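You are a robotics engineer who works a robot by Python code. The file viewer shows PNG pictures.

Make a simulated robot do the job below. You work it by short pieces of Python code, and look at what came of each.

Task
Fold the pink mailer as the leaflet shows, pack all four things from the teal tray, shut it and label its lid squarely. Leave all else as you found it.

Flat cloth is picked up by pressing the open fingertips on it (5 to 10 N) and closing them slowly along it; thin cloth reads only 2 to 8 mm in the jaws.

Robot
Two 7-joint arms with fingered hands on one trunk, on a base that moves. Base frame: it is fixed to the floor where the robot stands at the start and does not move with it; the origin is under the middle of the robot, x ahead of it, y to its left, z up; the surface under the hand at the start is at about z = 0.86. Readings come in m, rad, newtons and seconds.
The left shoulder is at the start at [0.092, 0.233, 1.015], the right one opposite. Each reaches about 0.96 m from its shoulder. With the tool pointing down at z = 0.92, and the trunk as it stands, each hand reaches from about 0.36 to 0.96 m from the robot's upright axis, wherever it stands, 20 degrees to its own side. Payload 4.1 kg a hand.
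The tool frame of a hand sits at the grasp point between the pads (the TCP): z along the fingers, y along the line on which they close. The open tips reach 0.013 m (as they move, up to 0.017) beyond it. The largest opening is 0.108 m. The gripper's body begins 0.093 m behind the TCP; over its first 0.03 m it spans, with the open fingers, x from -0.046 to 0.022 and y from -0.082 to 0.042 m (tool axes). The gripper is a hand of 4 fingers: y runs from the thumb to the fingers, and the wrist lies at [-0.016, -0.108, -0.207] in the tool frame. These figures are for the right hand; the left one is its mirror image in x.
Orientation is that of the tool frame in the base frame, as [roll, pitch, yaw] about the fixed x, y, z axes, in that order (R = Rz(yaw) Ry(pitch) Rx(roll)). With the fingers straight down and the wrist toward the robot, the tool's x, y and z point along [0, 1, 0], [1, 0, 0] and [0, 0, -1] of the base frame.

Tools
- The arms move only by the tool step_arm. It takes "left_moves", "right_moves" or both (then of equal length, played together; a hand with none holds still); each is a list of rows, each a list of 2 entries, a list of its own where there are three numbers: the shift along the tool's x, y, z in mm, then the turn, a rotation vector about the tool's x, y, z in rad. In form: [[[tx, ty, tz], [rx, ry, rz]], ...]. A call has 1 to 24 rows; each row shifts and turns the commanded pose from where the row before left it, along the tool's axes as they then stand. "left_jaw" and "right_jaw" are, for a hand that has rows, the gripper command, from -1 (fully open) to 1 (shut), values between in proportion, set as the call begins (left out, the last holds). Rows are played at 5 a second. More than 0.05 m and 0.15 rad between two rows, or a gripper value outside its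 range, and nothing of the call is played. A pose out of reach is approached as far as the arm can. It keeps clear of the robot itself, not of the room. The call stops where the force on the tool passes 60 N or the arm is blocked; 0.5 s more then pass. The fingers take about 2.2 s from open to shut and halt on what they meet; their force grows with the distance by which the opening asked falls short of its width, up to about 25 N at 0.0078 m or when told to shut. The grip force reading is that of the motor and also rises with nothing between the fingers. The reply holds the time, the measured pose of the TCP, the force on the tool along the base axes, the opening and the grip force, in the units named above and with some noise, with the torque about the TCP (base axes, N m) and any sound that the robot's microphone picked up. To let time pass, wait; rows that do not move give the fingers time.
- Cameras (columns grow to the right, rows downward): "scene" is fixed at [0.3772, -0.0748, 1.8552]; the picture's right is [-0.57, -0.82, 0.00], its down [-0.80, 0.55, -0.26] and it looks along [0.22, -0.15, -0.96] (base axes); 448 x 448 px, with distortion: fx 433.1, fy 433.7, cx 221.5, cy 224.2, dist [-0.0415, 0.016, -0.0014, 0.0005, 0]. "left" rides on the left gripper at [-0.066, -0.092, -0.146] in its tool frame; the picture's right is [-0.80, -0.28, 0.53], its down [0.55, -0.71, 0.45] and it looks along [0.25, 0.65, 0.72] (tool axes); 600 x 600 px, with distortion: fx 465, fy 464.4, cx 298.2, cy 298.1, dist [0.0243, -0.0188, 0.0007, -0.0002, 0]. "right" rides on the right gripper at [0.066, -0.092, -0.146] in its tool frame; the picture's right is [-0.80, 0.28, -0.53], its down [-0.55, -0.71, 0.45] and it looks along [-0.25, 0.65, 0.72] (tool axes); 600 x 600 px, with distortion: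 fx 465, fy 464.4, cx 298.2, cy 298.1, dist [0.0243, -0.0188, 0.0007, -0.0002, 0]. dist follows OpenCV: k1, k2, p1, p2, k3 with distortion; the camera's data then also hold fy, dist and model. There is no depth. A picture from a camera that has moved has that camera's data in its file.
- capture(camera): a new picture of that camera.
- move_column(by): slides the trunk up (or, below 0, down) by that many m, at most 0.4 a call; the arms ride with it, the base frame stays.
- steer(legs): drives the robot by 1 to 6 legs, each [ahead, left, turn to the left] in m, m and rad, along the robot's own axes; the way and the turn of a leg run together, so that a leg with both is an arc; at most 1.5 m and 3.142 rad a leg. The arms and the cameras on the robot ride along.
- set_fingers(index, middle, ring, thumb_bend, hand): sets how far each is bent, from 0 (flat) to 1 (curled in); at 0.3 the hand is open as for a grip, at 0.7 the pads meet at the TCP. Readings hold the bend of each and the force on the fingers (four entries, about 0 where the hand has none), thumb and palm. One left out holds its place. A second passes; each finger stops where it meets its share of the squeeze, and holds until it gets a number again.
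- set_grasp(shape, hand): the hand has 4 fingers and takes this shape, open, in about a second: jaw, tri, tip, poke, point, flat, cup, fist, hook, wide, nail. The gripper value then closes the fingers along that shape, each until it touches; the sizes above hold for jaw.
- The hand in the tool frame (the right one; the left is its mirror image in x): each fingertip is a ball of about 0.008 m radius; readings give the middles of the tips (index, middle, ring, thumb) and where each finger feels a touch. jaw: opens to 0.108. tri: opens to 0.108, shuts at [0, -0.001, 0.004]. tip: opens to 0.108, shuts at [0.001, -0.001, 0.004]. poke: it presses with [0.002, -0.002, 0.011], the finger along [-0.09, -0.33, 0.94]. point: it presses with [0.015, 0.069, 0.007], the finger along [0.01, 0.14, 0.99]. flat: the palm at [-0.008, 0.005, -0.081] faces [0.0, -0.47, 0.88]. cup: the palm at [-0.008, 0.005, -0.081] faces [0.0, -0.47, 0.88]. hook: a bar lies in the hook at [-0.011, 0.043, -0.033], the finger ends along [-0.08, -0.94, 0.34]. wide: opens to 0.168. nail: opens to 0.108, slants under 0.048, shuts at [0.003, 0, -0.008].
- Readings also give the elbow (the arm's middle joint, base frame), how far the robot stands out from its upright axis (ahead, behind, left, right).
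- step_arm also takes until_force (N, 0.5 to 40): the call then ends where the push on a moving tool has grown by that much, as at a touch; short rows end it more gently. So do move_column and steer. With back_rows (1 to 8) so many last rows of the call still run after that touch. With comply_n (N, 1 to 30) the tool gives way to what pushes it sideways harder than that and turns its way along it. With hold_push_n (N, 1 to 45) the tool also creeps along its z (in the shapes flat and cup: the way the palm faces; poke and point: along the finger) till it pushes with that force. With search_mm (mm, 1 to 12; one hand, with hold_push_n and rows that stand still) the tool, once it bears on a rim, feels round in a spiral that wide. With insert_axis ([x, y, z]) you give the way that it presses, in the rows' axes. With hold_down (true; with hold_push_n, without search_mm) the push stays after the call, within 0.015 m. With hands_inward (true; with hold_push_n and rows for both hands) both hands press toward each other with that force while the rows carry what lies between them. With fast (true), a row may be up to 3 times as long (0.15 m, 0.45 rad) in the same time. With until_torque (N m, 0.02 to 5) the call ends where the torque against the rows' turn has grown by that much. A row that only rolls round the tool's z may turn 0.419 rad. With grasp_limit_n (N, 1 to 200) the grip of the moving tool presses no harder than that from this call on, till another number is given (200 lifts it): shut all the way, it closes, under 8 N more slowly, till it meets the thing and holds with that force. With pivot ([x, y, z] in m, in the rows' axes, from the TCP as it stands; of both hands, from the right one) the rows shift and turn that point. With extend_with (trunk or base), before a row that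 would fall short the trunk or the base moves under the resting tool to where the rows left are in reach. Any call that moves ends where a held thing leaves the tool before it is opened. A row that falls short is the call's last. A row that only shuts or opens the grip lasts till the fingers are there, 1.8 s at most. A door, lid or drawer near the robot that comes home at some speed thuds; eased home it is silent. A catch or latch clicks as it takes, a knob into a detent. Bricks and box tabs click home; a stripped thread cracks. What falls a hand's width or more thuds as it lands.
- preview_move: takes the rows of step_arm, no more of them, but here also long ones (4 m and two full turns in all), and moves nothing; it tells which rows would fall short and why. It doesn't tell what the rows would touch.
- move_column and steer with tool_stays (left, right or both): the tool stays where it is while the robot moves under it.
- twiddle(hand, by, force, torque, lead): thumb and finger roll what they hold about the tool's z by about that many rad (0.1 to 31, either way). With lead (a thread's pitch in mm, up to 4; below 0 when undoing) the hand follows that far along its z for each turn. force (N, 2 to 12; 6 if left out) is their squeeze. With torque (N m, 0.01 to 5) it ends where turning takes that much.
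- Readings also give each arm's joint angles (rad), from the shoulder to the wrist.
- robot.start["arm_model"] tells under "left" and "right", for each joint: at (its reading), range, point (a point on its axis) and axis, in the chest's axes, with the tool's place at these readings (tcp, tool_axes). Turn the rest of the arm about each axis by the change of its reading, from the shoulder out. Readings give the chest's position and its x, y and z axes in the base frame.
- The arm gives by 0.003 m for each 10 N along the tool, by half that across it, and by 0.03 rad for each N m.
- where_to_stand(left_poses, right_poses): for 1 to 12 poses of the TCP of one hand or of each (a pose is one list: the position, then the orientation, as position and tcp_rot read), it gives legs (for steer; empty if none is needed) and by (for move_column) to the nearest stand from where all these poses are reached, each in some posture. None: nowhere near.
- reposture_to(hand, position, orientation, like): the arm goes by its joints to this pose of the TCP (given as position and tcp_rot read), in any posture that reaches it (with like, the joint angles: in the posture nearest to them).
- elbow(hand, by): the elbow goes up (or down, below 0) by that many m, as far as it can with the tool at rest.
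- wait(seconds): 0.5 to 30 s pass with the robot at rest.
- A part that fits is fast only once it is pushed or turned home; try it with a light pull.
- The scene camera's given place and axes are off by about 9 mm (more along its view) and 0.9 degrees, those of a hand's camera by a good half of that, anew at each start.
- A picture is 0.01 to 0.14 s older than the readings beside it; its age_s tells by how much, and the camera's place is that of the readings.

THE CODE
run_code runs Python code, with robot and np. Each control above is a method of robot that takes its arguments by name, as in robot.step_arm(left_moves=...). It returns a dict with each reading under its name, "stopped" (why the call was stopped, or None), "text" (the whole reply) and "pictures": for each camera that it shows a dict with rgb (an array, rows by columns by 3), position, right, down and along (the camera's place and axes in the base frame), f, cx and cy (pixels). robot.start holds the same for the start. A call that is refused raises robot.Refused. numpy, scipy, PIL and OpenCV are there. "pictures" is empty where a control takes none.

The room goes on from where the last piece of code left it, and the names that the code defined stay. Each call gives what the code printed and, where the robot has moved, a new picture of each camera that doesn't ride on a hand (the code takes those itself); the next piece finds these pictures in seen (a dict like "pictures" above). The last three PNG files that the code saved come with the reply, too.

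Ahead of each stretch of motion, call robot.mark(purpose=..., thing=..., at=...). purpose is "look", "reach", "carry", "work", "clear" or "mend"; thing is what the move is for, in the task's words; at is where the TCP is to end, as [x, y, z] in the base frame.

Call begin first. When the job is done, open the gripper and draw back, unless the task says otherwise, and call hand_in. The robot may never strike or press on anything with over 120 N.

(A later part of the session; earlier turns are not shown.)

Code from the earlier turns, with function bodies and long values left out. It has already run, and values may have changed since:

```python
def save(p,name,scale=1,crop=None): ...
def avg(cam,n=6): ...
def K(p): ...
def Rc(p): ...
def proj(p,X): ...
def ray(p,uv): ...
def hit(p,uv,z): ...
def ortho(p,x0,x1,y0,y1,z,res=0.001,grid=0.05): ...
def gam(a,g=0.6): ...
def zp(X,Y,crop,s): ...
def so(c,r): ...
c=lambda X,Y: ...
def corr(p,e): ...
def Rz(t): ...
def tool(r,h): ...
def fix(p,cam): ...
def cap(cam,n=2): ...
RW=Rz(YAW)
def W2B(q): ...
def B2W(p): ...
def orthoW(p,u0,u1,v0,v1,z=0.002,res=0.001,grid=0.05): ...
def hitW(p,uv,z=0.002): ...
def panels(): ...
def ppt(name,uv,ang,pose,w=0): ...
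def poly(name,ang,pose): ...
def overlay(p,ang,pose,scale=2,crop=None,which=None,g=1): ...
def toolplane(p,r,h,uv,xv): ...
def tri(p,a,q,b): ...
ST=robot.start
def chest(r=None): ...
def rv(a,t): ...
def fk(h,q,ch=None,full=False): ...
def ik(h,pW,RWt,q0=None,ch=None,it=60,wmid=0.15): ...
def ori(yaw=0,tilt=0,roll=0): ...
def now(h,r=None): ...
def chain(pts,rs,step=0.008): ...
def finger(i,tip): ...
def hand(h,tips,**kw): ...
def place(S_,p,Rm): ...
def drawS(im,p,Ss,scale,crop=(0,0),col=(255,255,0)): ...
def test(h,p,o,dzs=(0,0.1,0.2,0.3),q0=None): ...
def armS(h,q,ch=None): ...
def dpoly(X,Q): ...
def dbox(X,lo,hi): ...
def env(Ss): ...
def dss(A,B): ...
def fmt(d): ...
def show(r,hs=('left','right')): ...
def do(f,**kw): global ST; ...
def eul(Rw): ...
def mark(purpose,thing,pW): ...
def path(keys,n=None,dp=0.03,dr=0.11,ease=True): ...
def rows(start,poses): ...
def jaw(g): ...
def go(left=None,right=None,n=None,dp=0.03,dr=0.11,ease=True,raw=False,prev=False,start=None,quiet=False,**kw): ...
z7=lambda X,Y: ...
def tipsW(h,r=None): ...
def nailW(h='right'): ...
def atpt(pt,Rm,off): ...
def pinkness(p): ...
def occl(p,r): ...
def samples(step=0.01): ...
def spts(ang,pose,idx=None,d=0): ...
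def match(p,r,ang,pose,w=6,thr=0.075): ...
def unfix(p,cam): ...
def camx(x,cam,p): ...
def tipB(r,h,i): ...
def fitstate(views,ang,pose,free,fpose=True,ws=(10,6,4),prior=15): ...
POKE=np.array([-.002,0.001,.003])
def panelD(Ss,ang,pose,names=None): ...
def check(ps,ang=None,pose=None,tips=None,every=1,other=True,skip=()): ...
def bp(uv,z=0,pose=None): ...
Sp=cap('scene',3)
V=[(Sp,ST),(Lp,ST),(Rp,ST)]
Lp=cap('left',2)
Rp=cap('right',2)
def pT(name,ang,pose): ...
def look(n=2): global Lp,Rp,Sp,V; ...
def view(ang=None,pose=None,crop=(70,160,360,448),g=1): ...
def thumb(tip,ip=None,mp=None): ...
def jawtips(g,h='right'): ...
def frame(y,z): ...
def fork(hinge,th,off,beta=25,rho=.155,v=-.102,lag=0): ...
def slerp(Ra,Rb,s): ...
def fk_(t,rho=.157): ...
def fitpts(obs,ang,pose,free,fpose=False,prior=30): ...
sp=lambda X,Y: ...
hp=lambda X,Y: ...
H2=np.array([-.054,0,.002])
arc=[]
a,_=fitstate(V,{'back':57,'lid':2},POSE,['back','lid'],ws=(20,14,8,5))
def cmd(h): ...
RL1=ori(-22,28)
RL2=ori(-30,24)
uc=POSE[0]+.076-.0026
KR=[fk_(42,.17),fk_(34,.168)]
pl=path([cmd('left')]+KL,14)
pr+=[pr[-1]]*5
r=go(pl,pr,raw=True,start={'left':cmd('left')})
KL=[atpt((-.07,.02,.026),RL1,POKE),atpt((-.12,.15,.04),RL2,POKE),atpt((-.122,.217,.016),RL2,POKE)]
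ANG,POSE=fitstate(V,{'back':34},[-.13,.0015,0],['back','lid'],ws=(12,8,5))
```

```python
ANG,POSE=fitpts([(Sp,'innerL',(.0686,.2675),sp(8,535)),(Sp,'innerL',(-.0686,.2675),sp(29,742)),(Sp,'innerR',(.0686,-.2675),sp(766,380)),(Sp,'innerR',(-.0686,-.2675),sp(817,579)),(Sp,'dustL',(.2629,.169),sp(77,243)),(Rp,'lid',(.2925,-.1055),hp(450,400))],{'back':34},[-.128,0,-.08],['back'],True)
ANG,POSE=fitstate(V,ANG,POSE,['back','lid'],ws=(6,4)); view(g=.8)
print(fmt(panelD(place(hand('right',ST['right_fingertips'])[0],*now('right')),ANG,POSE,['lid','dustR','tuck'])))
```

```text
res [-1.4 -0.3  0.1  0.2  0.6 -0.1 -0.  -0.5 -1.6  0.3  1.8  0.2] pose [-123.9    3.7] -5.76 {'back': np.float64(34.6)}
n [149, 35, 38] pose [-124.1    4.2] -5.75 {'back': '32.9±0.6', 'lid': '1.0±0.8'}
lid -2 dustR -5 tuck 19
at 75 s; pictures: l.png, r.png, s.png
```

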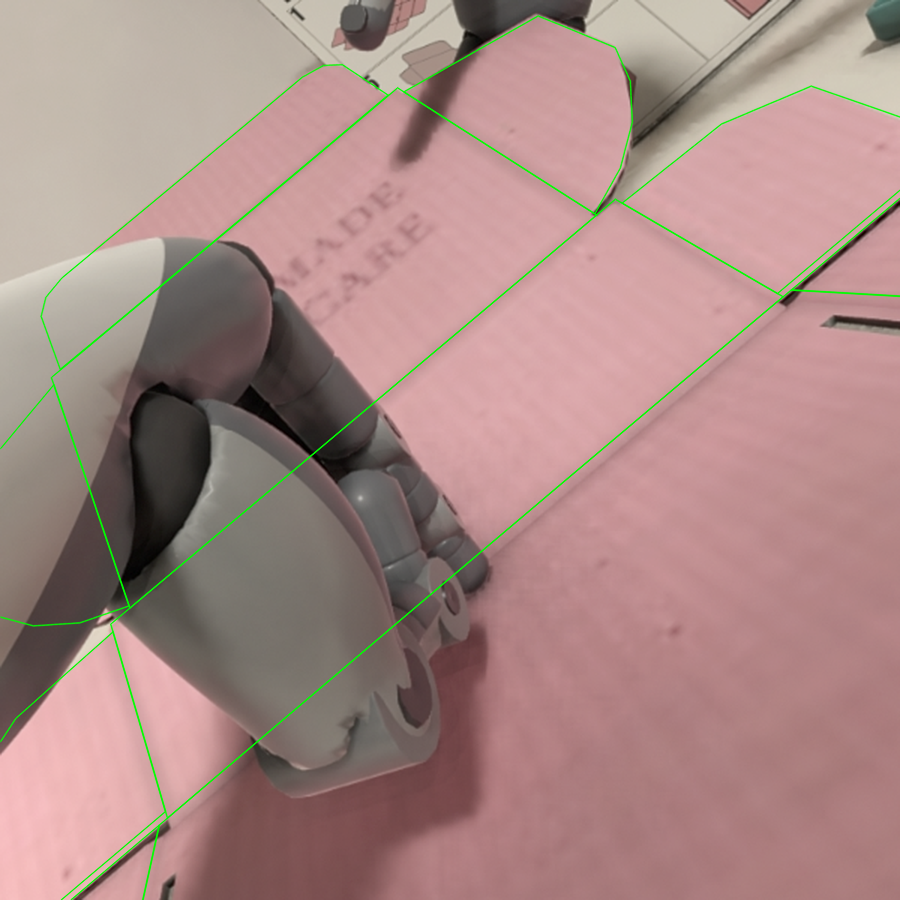

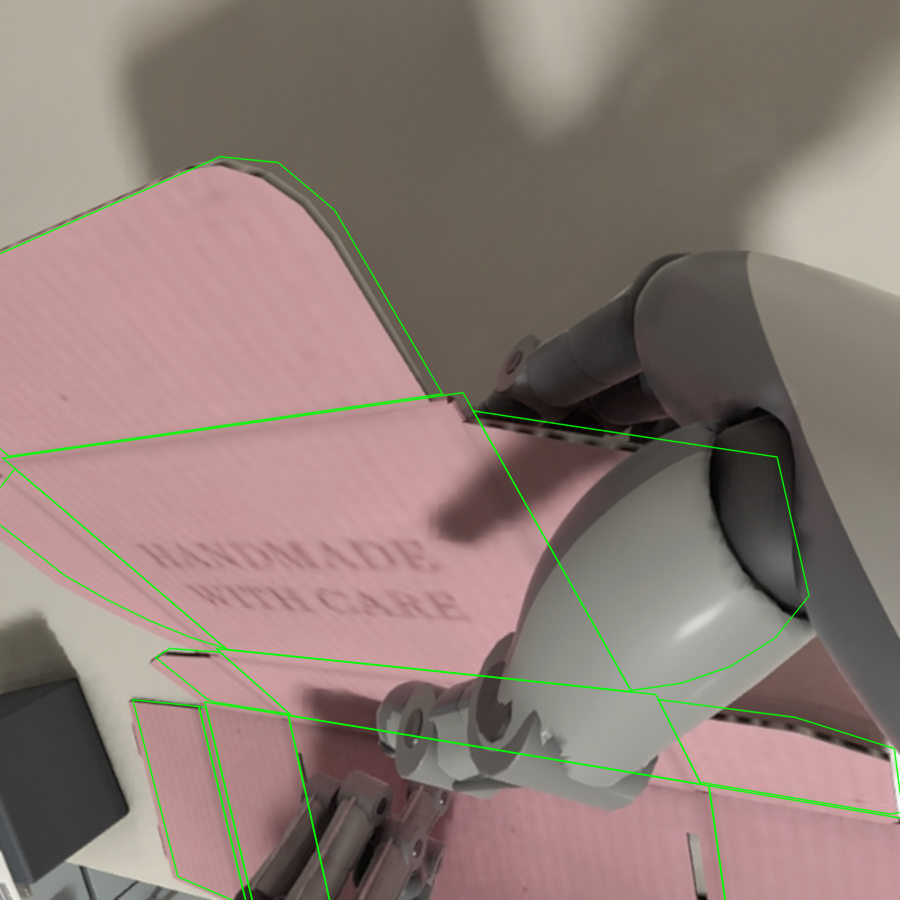

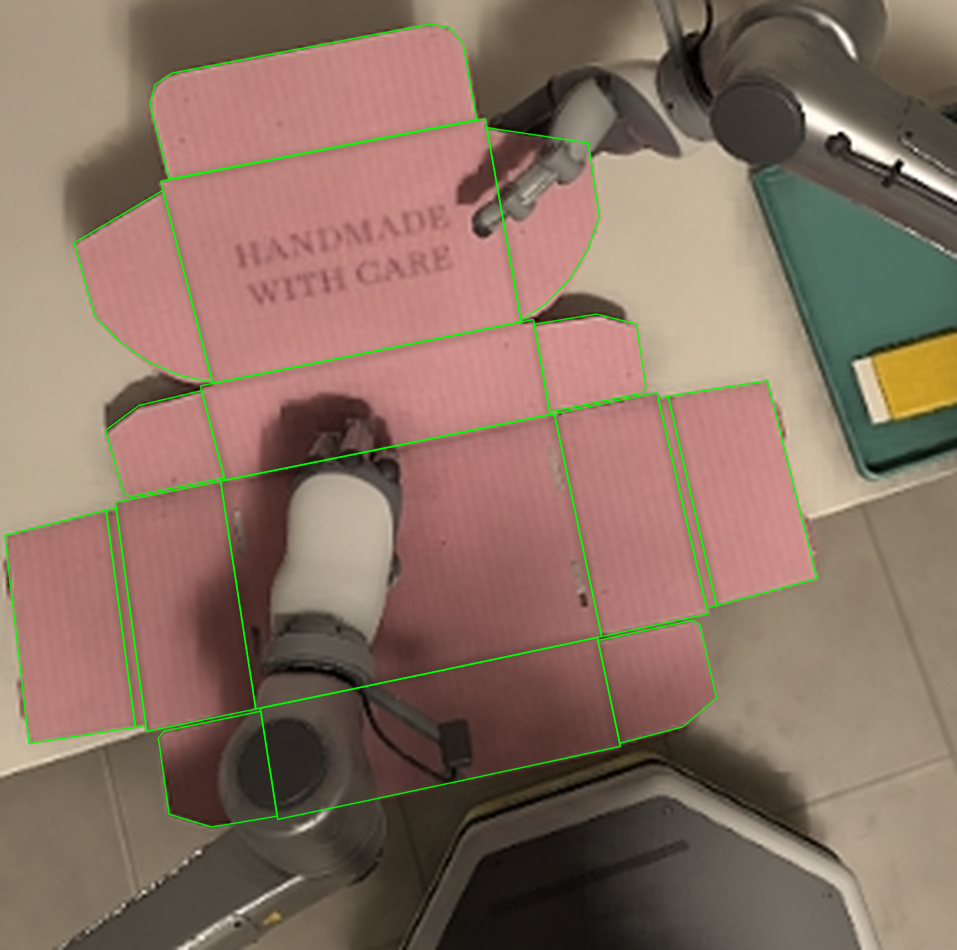

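```python
def BX(pr,pose=None):
    pose=POSE if pose is None else pose; return (np.r_[pose[:2],0]+Rz(pose[2])@pr[0],Rz(pose[2])@pr[1])
RL2=ori(-34,24); tg=bp((-.005,.218))
KL=[atpt((-.066,.02,.03),RL1,POKE),atpt((-.1,.15,.045),RL2,POKE),atpt(tg+[0,0,.018],RL2,POKE)]
ps=go(KL,prev=True); check(ps,ANG,POSE,every=2)
HB=np.array([.076,0,.002])
def fk2(t,rho=.165,gap=.03): return BX(fork(HB,t,-gap/2-.001,rho=rho,v=-.104,beta=25+min(t-35,65)*.06,lag=(t-35)*.1+max(0,t-110)*.35))
ths=list(range(40,171,10)); arc=[fk2(t) for t in ths]
check({'right':arc,'left':[KL[-1]]*len(arc)},[{'back':t} for t in ths],POSE,tips={'right':jawtips(.03)})
```

```text
10 rows every row is in reach
left fingertips at the last pose, as now bent (base frame): [[0.52, 0.16, 0.877], [0.512, 0.189, 0.924], [0.521, 0.205, 0.932], [0.501, 0.177, 0.92]]
0  | L [-64  15  25] e0 m0.51 table 15 [idx:base 13] | R [  72 -105  118]  [idx:lid -2] [mid:lid 1] [rng:dustR -5] [body:dustR -2] | LR 150
2  | L [-77  50  39] e0 m0.43 table 29 | R [  72 -105  118]  [idx:lid -2] [mid:lid 1] [rng:dustR -5] [body:dustR -2] | LR 178
4  | L [-93 109  46] e0 m0.38 table 36 | R [  72 -105  118]  [idx:lid -2] [mid:lid 1] [rng:dustR -5] [body:dustR -2] | LR 230
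6  | L [-103  167   46] e0 m0.41 table 36 | R [  72 -105  118]  [idx:lid -2] [mid:lid 1] [rng:dustR -5] [body:dustR -2] | LR 283
8  | L [-107  210   28] e0 m0.49 table 18 | R [  72 -105  118]  [idx:lid -2] [mid:lid 1] [rng:dustR -5] [body:dustR -2] | LR 327
9  | L [-108  224   20] e0 m0.52 table 10 [idx:innerL 8] | R [  72 -105  118]  [idx:lid -2] [mid:lid 1] [rng:dustR -5] [body:dustR -2] | LR 342
0  | L [-108  224   20] e0 m0.54 table 10 [idx:innerL 8] | R [  57 -119  120] e0 m0.98  [idx:lid -1] [mid:lid -1] [rng:dustR -1] [body:dustR 10] | LR 346
1  | L [-108  224   20] e0 m0.54 table 10 [idx:innerL 8] | R [  34 -116  139] e0 m0.78  [idx:lid -1] [mid:lid -1] [rng:dustR -2] [body:dustR 10] | LR 338
2  | L [-108  224   20] e0 m0.54 table 10 [idx:innerL 8] | R [   9 -114  153] e0 m0.61  [idx:lid -1] [mid:lid -1] [rng:dustR -2] [body:dustR 10] | LR 330
3  | L [-108  224   20] e0 m0.54 table 10 [idx:innerL 8] | R [ -18 -111  163] e0 m0.47  [idx:lid -1] [mid:lid -2] [rng:dustR -3] [body:dustR 10] | LR 321
4  | L [-108  224   20] e0 m0.54 table 10 [idx:innerL 8] | R [ -46 -108  167] e0 m0.37  [idx:lid -1] [mid:lid -2] [rng:dustR -3] [body:dustR 11] | LR 313
5  | L [-108  224   20] e0 m0.54 table 10 [idx:innerL 8] | R [ -75 -105  167] e0 m0.29  [idx:lid -1] [mid:lid -2] [rng:dustR -3] [body:dustR 11] | LR 307
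6  | L [-108  224   20] e0 m0.54 table 10 [idx:innerL 8] | R [-103 -102  162] e0 m0.24  [idx:lid -0] [mid:lid -2] [rng:dustR -4] [body:dustR 11] | LR 302
7  | L [-108  224   20] e0 m0.54 table 10 [idx:innerL 8] | R [-130 -100  152] e0 m0.23  [idx:lid -0] [mid:lid -3] [rng:dustR -4] [body:dustR 11] | LR 299
8  | L [-108  224   20] e0 m0.54 table 10 [idx:innerL 8] | R [-155  -97  137] e0 m0.25  [idx:lid -0] [mid:lid -4] [rng:dustR -7] [body:dustR 11] | LR 294
9  | L [-108  224   20] e0 m0.53 table 10 [idx:innerL 8] | R [-177  -95  118] e0 m0.29  [idx:lid -0] [mid:lid -5] [rng:dustR -7] [body:dustR 11] | LR 292
10  | L [-108  224   20] e0 m0.53 table 10 [idx:innerL 8] | R [-195  -93   96] e0 m0.36  [idx:lid -0] [mid:lid -6] [rng:dustR -6] [body:dustR 12] | LR 292
11  | L [-108  224   20] e0 m0.53 table 10 [idx:innerL 8] | R [-209  -92   71] e0 m0.46  [idx:lid -1] [mid:lid -8] [rng:dustR -8] [body:dustR 12] | LR 293
12  | L [-108  224   20] e0 m0.53 table 10 [idx:innerL 8] | R [-219  -91   43] e0 m0.57 table 32 [idx:lid -1] [mid:lid -7] [rng:dustR -6] [body:dustR 13] | LR 296
13  | L [-108  224   20] e0 m0.53 table 10 [idx:innerL 8] | R [-223  -90   15] e0 m0.60 table 10 [idx:lid -2] [mid:dustR -7] [rng:dustR -8] [thb:earFR -11] [body:dustR 14] | LR 299
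at 75 s; pictures: scene
```

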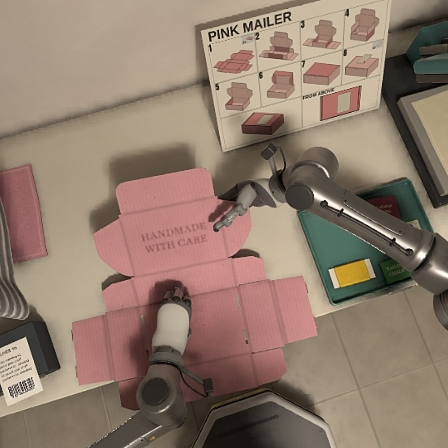

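```python
mark('reach','pink mailer',KL[-1][0])
r=go(KL,start={'left':cmd('left')}); p,Rm=now('left'); print(tipsW('left')[0])
def touch(h,dz=.02,f=4,d=(0,0,-1),step=.005):
    p,Rm=now(h); return go(**{h:[(p+np.array(d)*step*k,Rm) for k in range(1,int(round(dz/step))+1)]},raw=True,until_force=f,quiet=True)
def hold(h,f,n=3): return do(robot.step_arm,**{h+'_moves':[[[0,0,0],[0,0,0]]]*n},hold_push_n=f,hold_down=True)
touch('left',.015,8); r=hold('left',25,4); show(r,('left',)); print(tipsW('left')[0],r['left_fingertips'][0])
def fk2(t,rho=.165,gap=.03): return BX(fork(HB,t,-gap/2-.001,rho=rho,v=-.099,beta=25+min(t-35,65)*.06,lag=(t-35)*.06+max(0,t-120)*.3))
ths=[36,39,43,48,54,61,68,75,82,89,96,103,109,114,118,120,120,120]
arc=[fk2(t,gap=.03+.02*max(0,1-i/5)) for i,t in enumerate(ths)]
mark('work','pink mailer',fk2(162)[0])
r=go(right=arc,raw=True,right_jaw=jaw(.03))
look(); ANG,POSE=fitstate(V,{'back':118,'lid':5},POSE,['back','lid'],ws=(8,5)); view(g=.8)
```

```text
t 78.2 stopped: None
left W [-111.6  226.4   22.9] y [ 0.764 -0.509  0.396] z [ 0.326 -0.225 -0.918] F [-0.2 -0.4 -0.3] gap 0.0 ff [0.1, 0.0, 0.0, 0.1, 0.0, 0.0] q [ 0.24  1.27 -0.94  2.02 -0.28 -0.22  1.36]
  > left joints allow a turn about the tool's z of: [4.887, -2.269]
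[-0.1112  0.2228  0.0207]
t 80.8 stopped: None
left W [-108.9  224.9   12.2] y [ 0.754 -0.512  0.41 ] z [ 0.338 -0.232 -0.912] F [-3.4  1.6 26. ] gap 0.0 ff [26.1, 0.0, 0.0, 0.0, 0.1, 0.0] q [ 0.23  1.23 -0.92  1.97 -0.3  -0.19  1.34]
  > left joints allow a turn about the tool's z of: [4.887, -2.094]
[-0.1093  0.2235  0.0086] [-0.0013, -0.0011, 0.0035]
t 85.4 stopped: None
right W [-152.2  -93.7  137.2] y [ 0.901 -0.09   0.424] z [ 0.291  0.85  -0.438] F [ 0.  -0.4  1.2] gap 0.0318 ff [0.1, 0.3, 0.7, 0.0, 0.0, 0.0] q [ 0.09  0.67 -0.79  2.21 -0.39 -0.42  1.83]
  > right joints allow a turn about the tool's z of: [1.92, -5.411]
n [160, 37, 50] pose [-126.     4.4] -6.02 {'back': '119.5±0.5', 'lid': '2.7±0.7'}
at 85 s; pictures: scene, l.png, r.png, s.png
```

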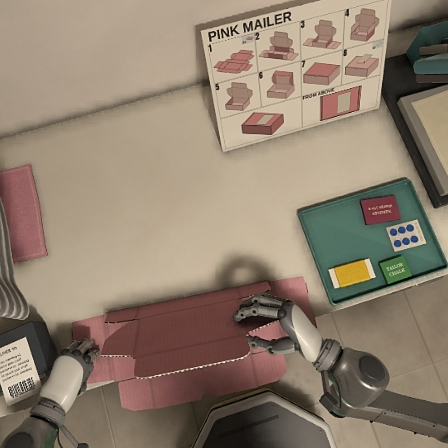

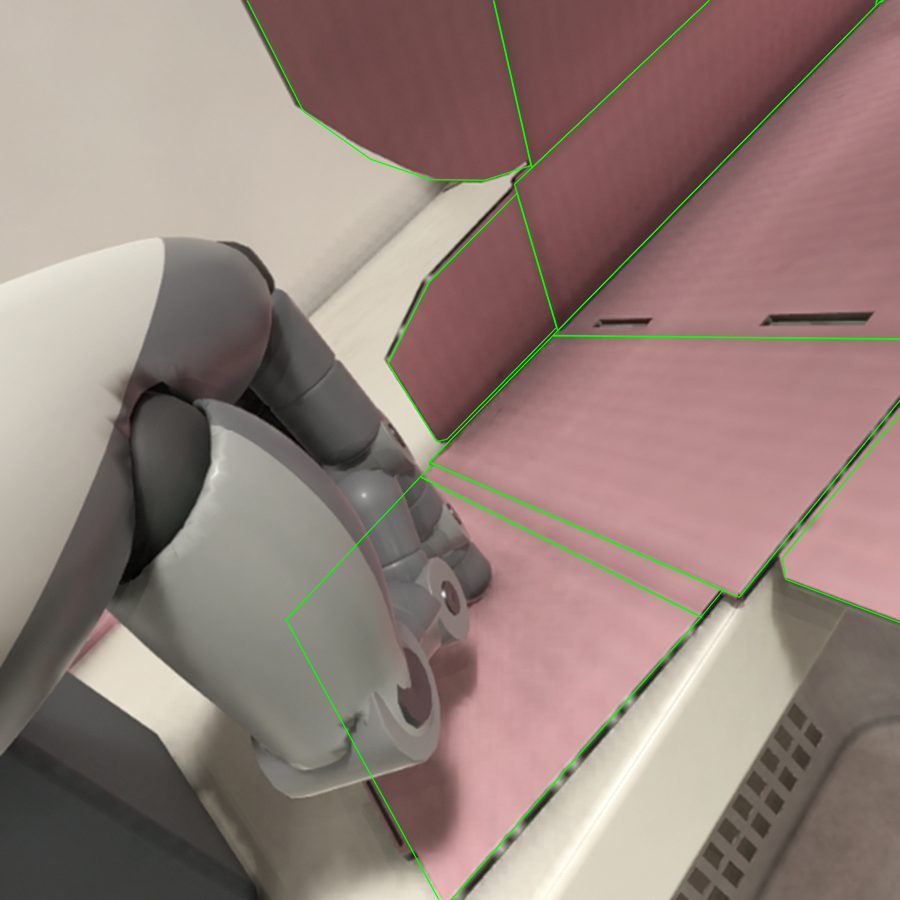

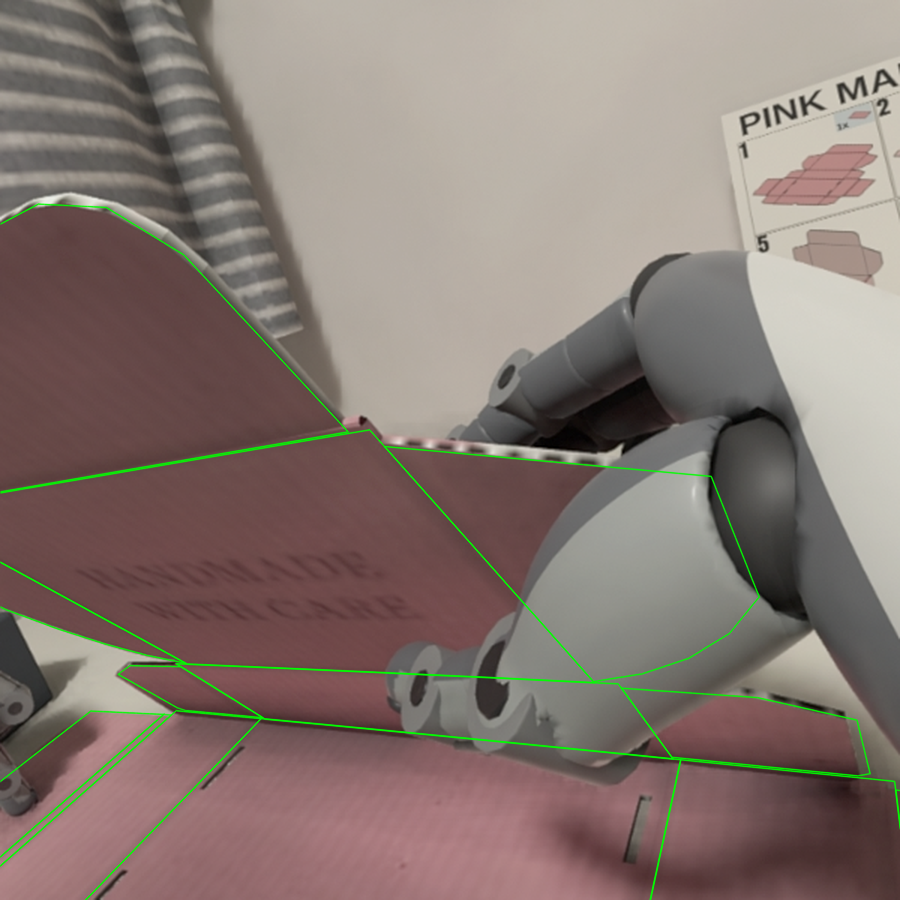

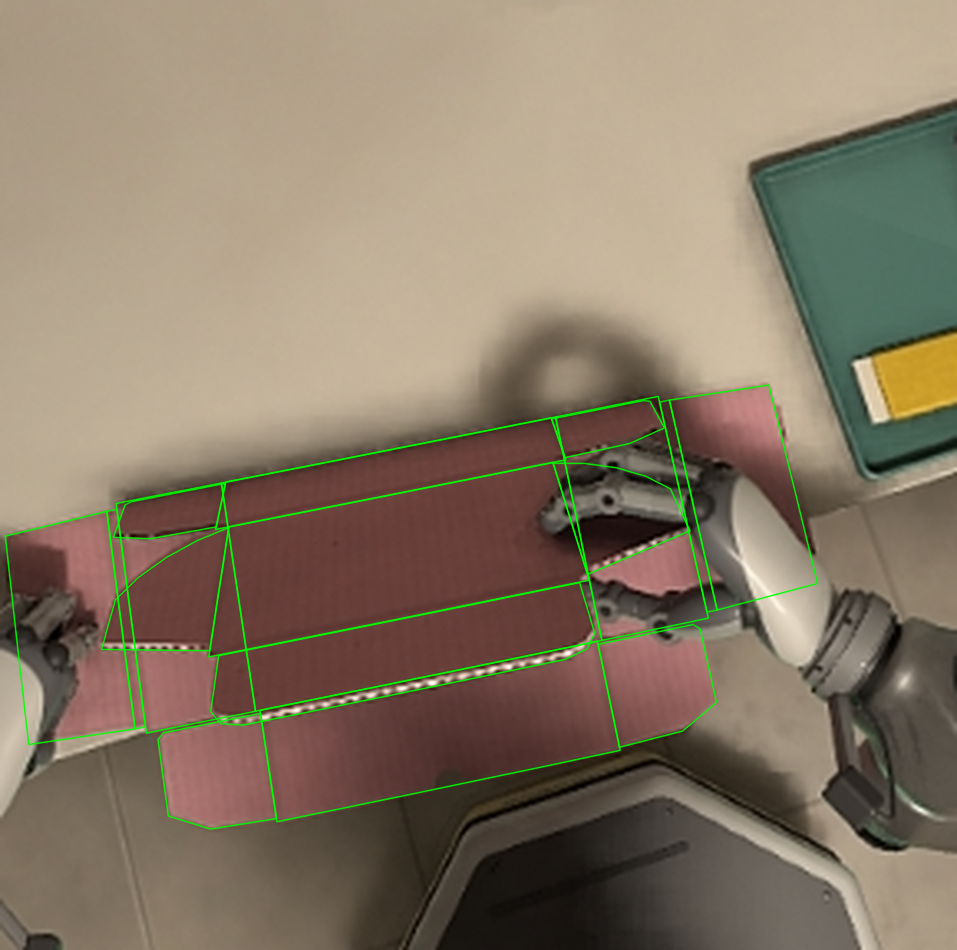

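```python
ths=[123,128,134,140,146,151,155,158,159,159]
r=go(right=[fk2(t) for t in ths],raw=True)
for s in(1,2,3):
    r=do(robot.wait,seconds=s); print(r['time'],np.array(r['right_force'])@RW,r['right_finger forces'])
look(); ANG,POSE=fitstate(V,{'back':158,'lid':3},POSE,['back','lid'],ws=(8,5)); view(g=.8)
```

```text
t 87.9 stopped: None
right W [-221.1  -85.3   45.8] y [ 0.635 -0.069  0.77 ] z [ 0.461  0.833 -0.306] F [-1.2  0.2  4.1] gap 0.0304 ff [0.0, 0.1, 5.2, 0.1, 1.5, 0.1] q [-0.37  0.19 -0.47  1.87 -0.72  0.44  1.36]
  > right joints allow a turn about the tool's z of: [2.269, -4.363]
89.0 [1.3972 0.2187 3.3   ] [0.0, 0.0, 4.2, 0.1, 0.3, 0.0]
91.0 [0.5755 1.5359 3.6   ] [0.0, 0.0, 5.7, 0.0, 1.9, 0.1]
94.0 [-0.6598  1.4713  4.9   ] [0.0, 0.0, 7.2, 0.1, 2.7, 0.0]
n [137, 28, 27] pose [-127.     3.6] -6.42 {'back': '157.1±0.6', 'lid': '-2.4±1.0'}
at 94 s; pictures: scene, l.png, r.png, s.png
```

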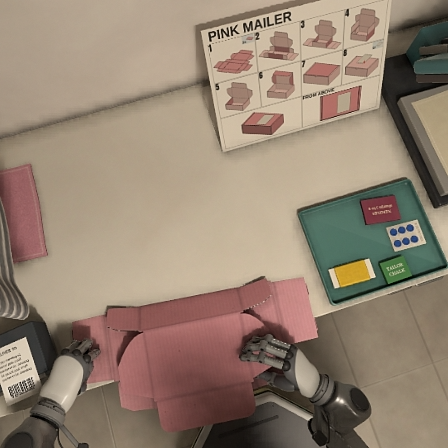

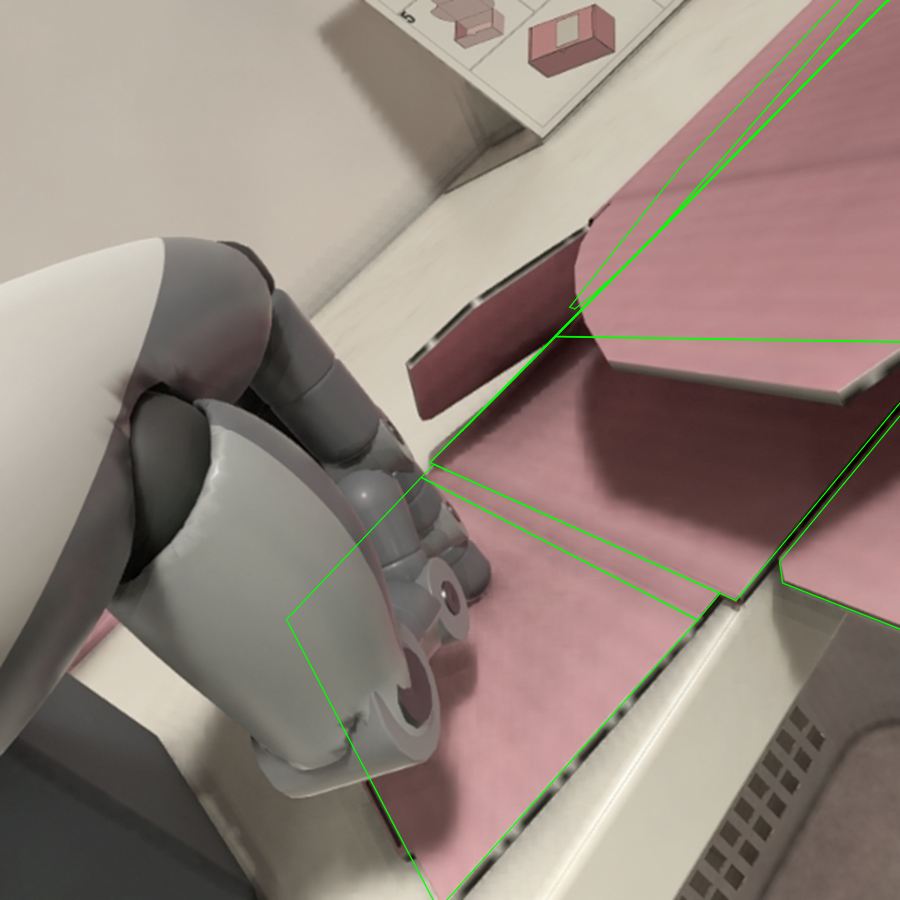

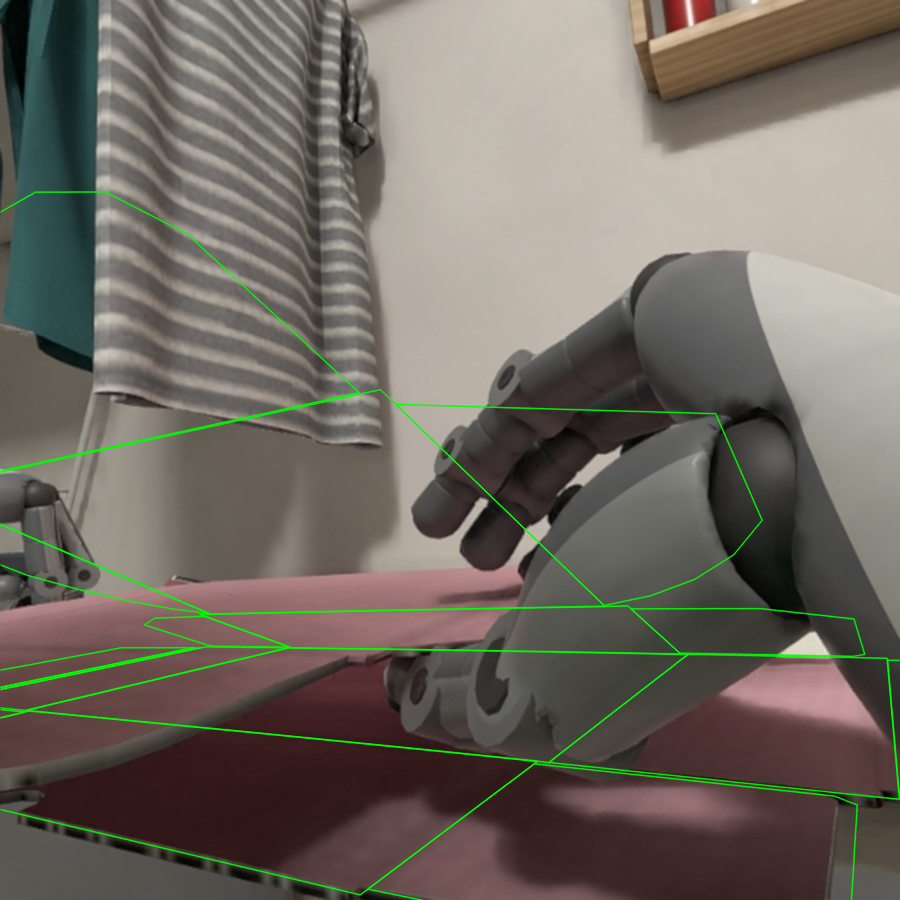

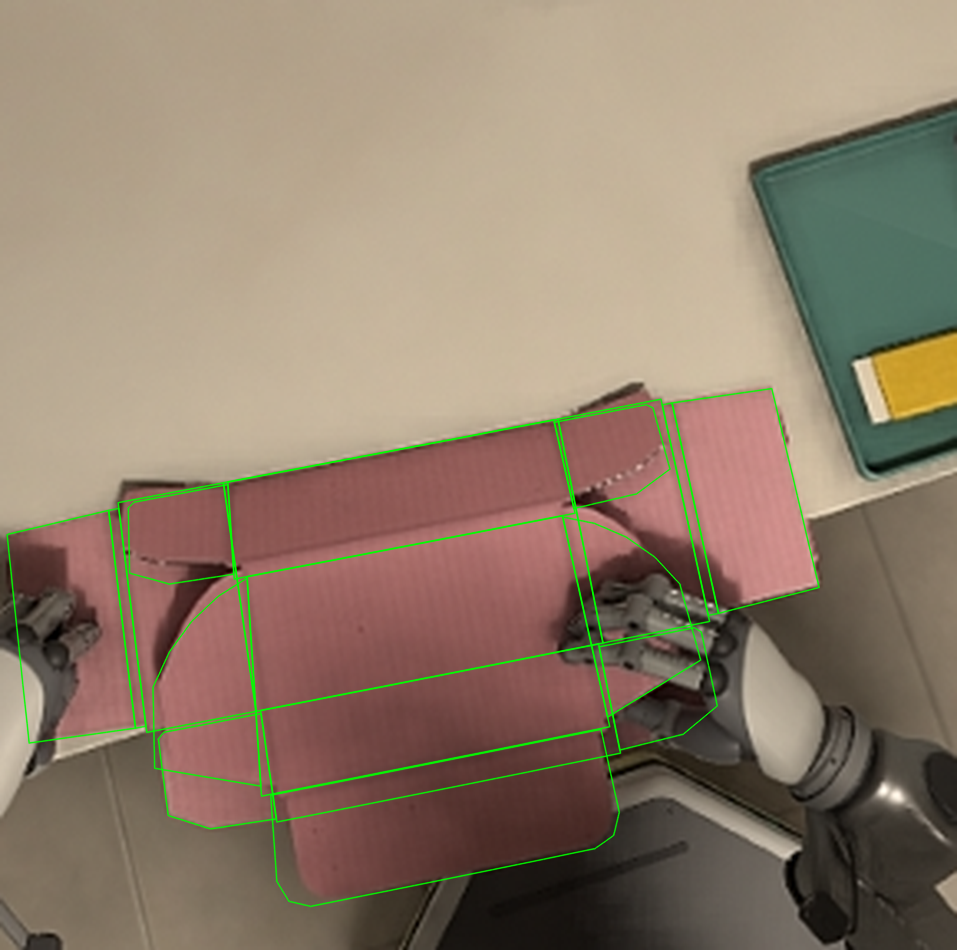

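```python
a,_=fitpts([(Lp,'dustL',(.2629,.169),hp(843,393)),(Lp,'dustL',(.2114,.169),hp(610,362)),(Lp,'earBL',(.1297,.183),hp(408,366)),(Lp,'earBL',(.0815,.183),hp(420,417)),(Lp,'back',(.148,.114),hp(590,222)),(Rp,'lid',(.2925,-.1055),hp(365,660)),(Sp,'earBR',(.0815,-.183),sp(640,384))],{'back':147,'lid':28,'earBL':-20,'earBR':-20},POSE,['back','lid','earBL','earBR'])
ANG,POSE=fitstate(V,a,POSE,['back','lid','earBL','earBR','tuck','dustR'],ws=(5,4))
ths=[157,152,146,139,131,123,116,110,105,102,100,100]
mark('work','pink mailer',fk2(100)[0])
r=go(right=[fk2(t,gap=.03+.02*min(1,i/5)) for i,t in enumerate(ths)],raw=True,right_jaw=jaw(.05))
look(); save(Sp,'s.png',3.3,(70,160,360,448)); save(Rp,'r.png',1.5); save(Lp,'l.png',1.5)
```

```text
res [-2.2  1.6 -0.1  1.7  0.1  0.6 -0.9 -0.2  0.8  1.9  2.4 -0.8  1.6 -0.8] pose [-127.     3.6] -6.42 {'back': np.float64(145.5), 'lid': np.float64(37.3), 'earBL': np.float64(-13.0), 'earBR': np.float64(-22.4)}
n [138, 59, 73] pose [-127.2    3.4] -6.44 {'back': '142.4±0.2', 'lid': '42.5±0.4', 'earBL': '-9.8±0.6', 'earBR': '-18.2±1.8', 'tuck': '-6.6±2.1', 'dustR': '24.9±3.5'}
t 97.5 stopped: None
right W [-113.5  -99.6  158.7] y [ 0.989 -0.113  0.098] z [ 0.147  0.864 -0.482] F [-0.1 -0.3  0.2] gap 0.0504 ff [0.0, 0.1, 0.3, 0.1, 0.0, 0.0] q [ 0.38  0.86 -0.9   2.28  0.02 -0.68  2.03]
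  > right joints allow a turn about the tool's z of: [1.745, -6.283]
at 98 s; pictures: scene, s.png, r.png, l.png
```

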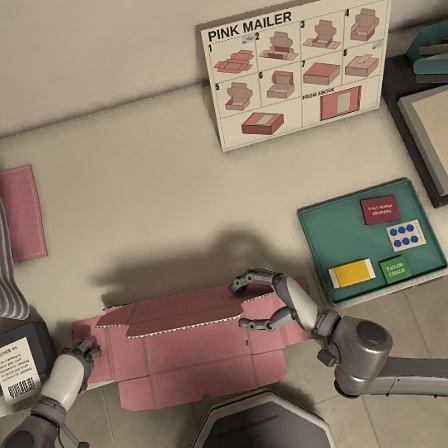

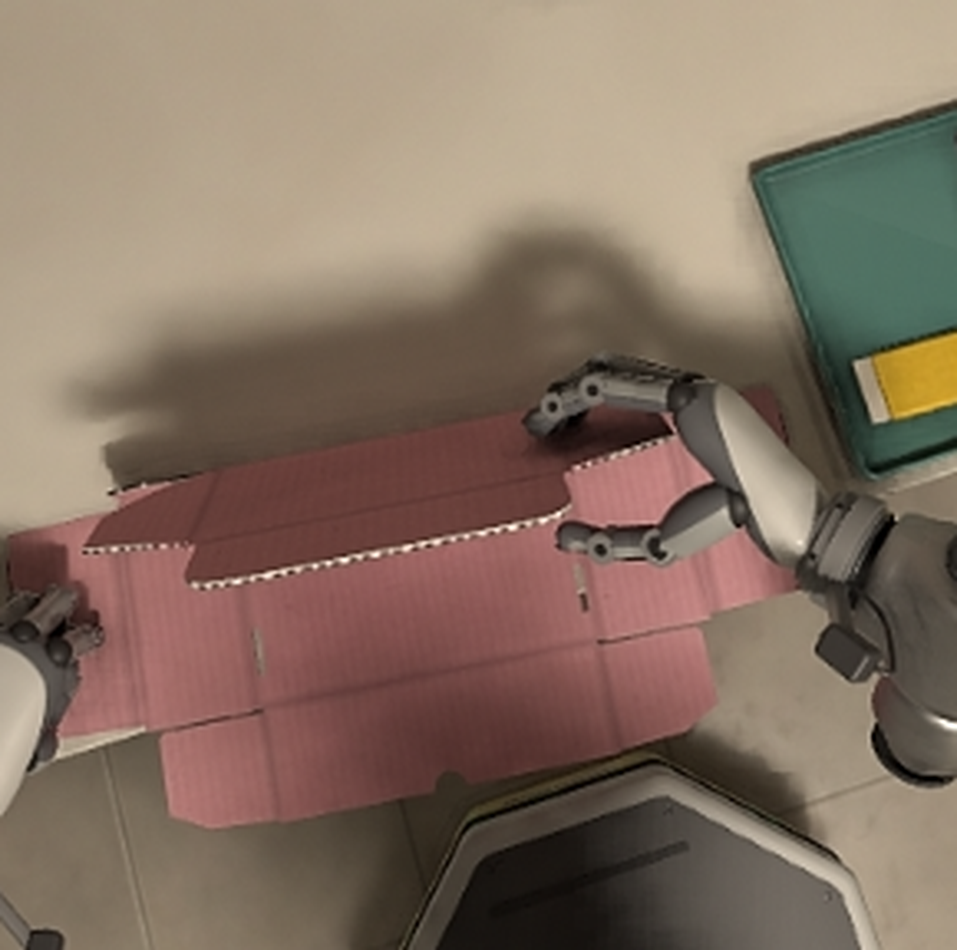

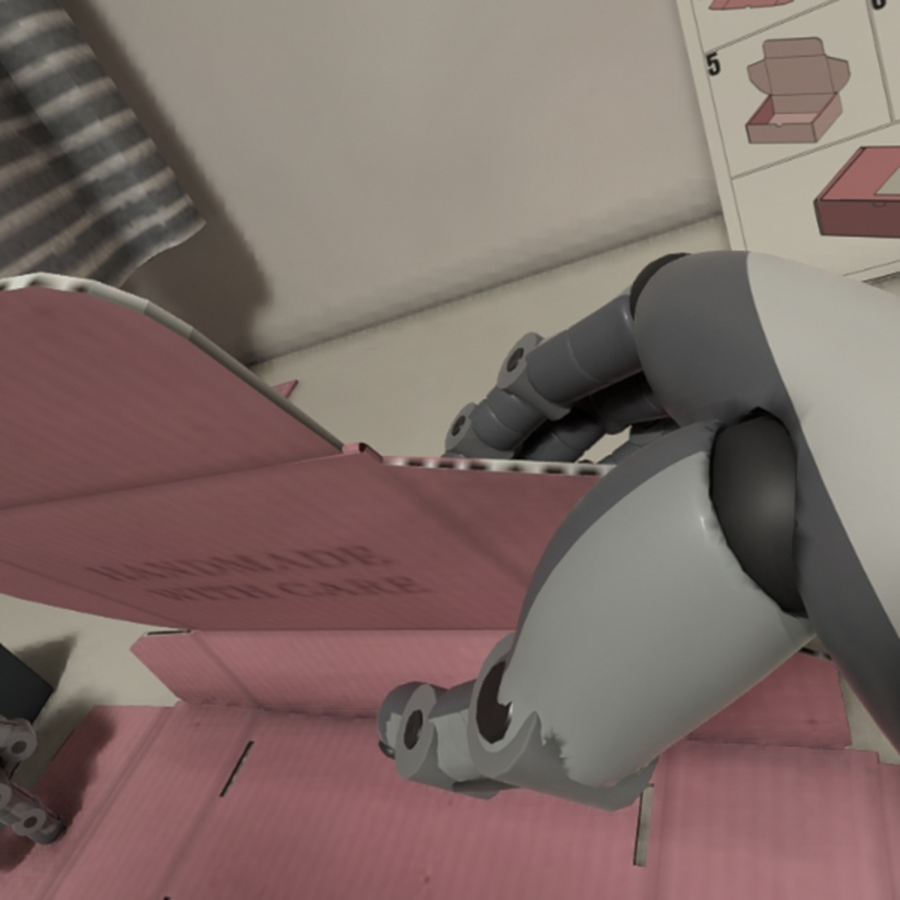

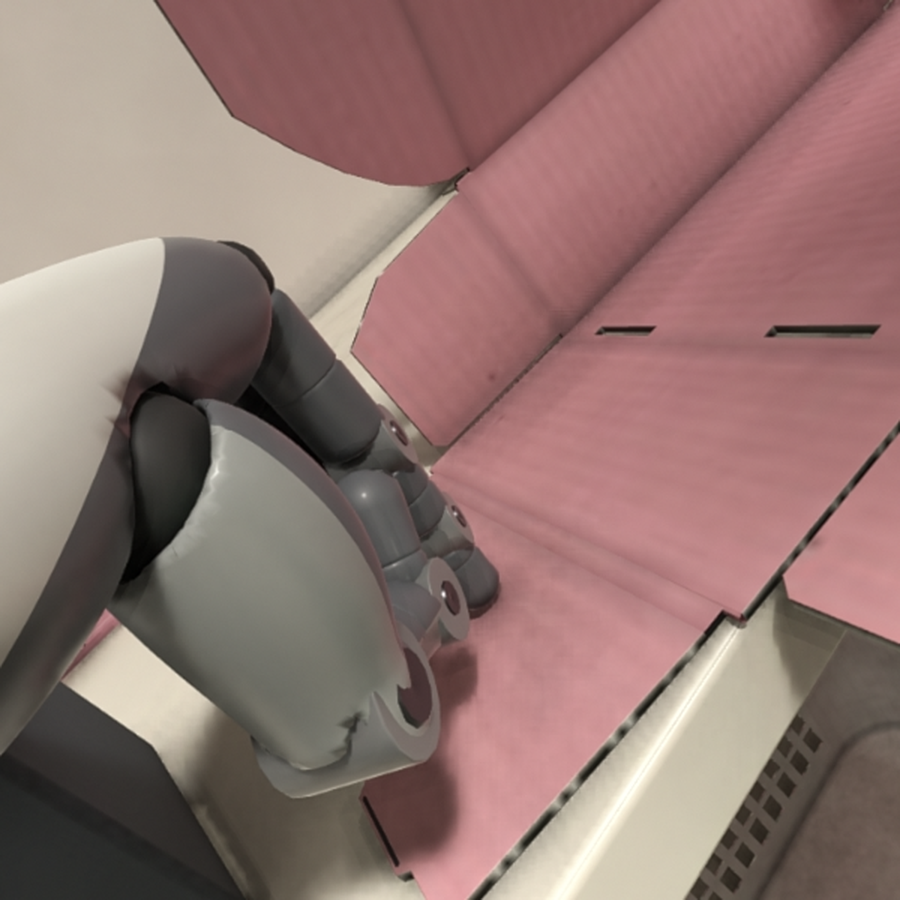

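```python
show(ST,('left',)); print(ST['left_fingertips'][0],tipsW('left')[0])
ANG,POSE=fitstate(V,{'back':94,'lid':13},POSE,['back','lid','earBL','earBR','tuck','dustR','dustL'],ws=(10,6,4)); view(g=.8)
```

```text
t 97.5 stopped: None
left W [-107.8  221.2   13.4] y [ 0.756 -0.509  0.413] z [ 0.337 -0.239 -0.911] F [ 0.4 -5.4 25.3] gap 0.0 ff [23.9, 0.0, 0.1, 0.0, 0.0, 0.1] q [ 0.23  1.23 -0.93  1.97 -0.29 -0.19  1.34]
  > right joints allow a turn about the tool's z of: [1.745, -6.283]
[-0.0039, -0.0036, 0.0022] [-0.112   0.2193  0.0099]
n [113, 27, 42] pose [-127.7    3.8] -6.46 {'back': '88.1±0.4', 'lid': '23.4±0.5', 'earBL': '2.3±1.0', 'earBR': '-1.9±2.6', 'tuck': '1.0±1.2', 'dustR': '1.8±10.5', 'dustL': '3.3±0.9'}
at 98 s; pictures: l.png, r.png, s.png
```

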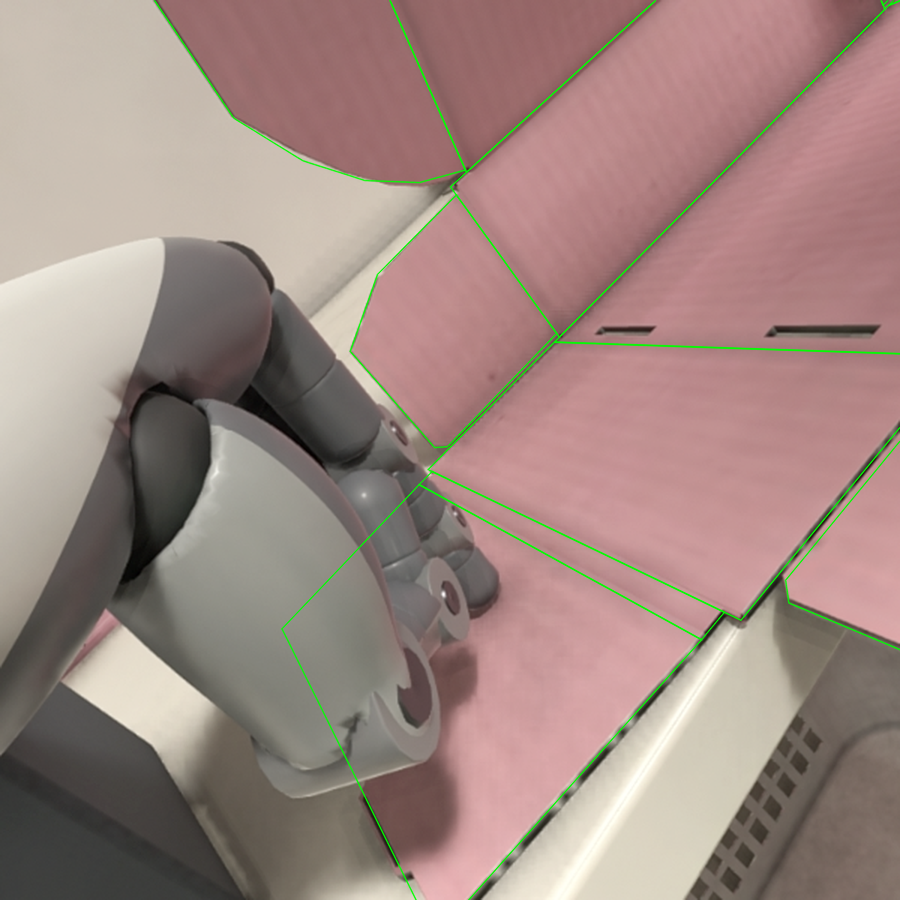

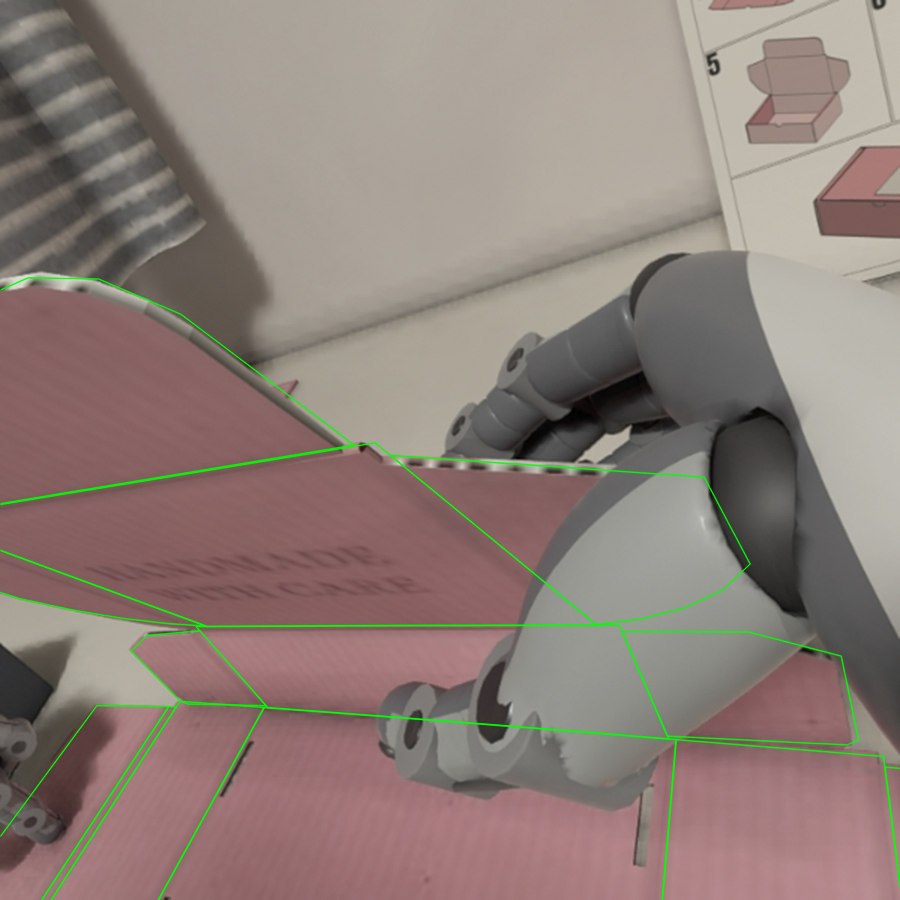

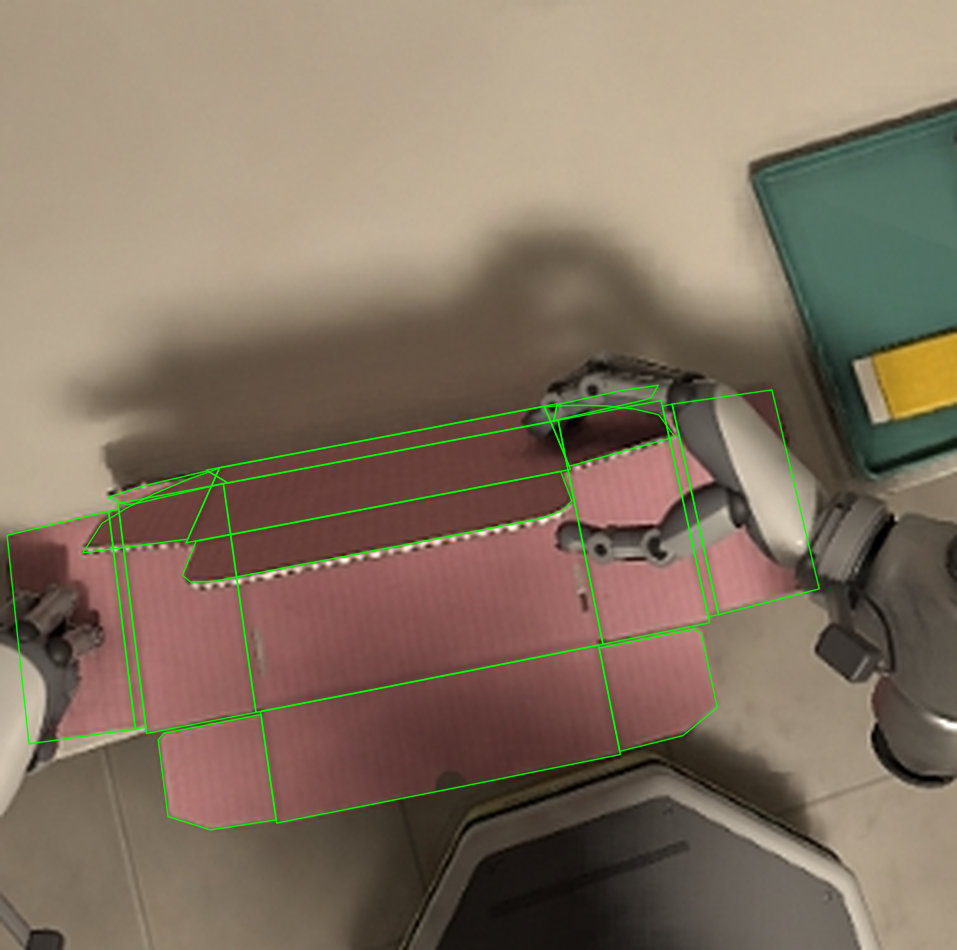

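```python
ths=[97,92,86,80,75,72,71,71]
mark('clear','pink mailer',fk2(71,gap=.05)[0])
r=go(right=[fk2(t,gap=.05) for t in ths],raw=True)
look(); ANG,POSE=fitstate(V,{'back':68,'lid':17},POSE,['back','lid'],ws=(14,10,6,4)); view(g=.8)
print(fmt(panelD(place(hand('right',ST['right_fingertips'])[0],*now('right')),ANG,POSE,['lid','dustR','tuck'])))
```

```text
t 100.3 stopped: None
right W [ -32.1 -104.5  165.8] y [ 0.927 -0.102 -0.361] z [-0.067  0.902 -0.426] F [-0.2 -0.1 -0.6] gap 0.0505 ff [0.0, 0.0, 0.1, 0.0, 0.1, 0.0] q [ 0.77  0.97 -1.    2.1   0.78 -0.65  2.07]
  > right joints allow a turn about the tool's z of: [2.443, -6.283]
n [134, 23, 52] pose [-126.9    3.6] -6.31 {'back': '65.1±0.4', 'lid': '18.9±0.5'}
lid 7 dustR 6 tuck 44
at 100 s; pictures: scene, l.png, r.png, s.png
```

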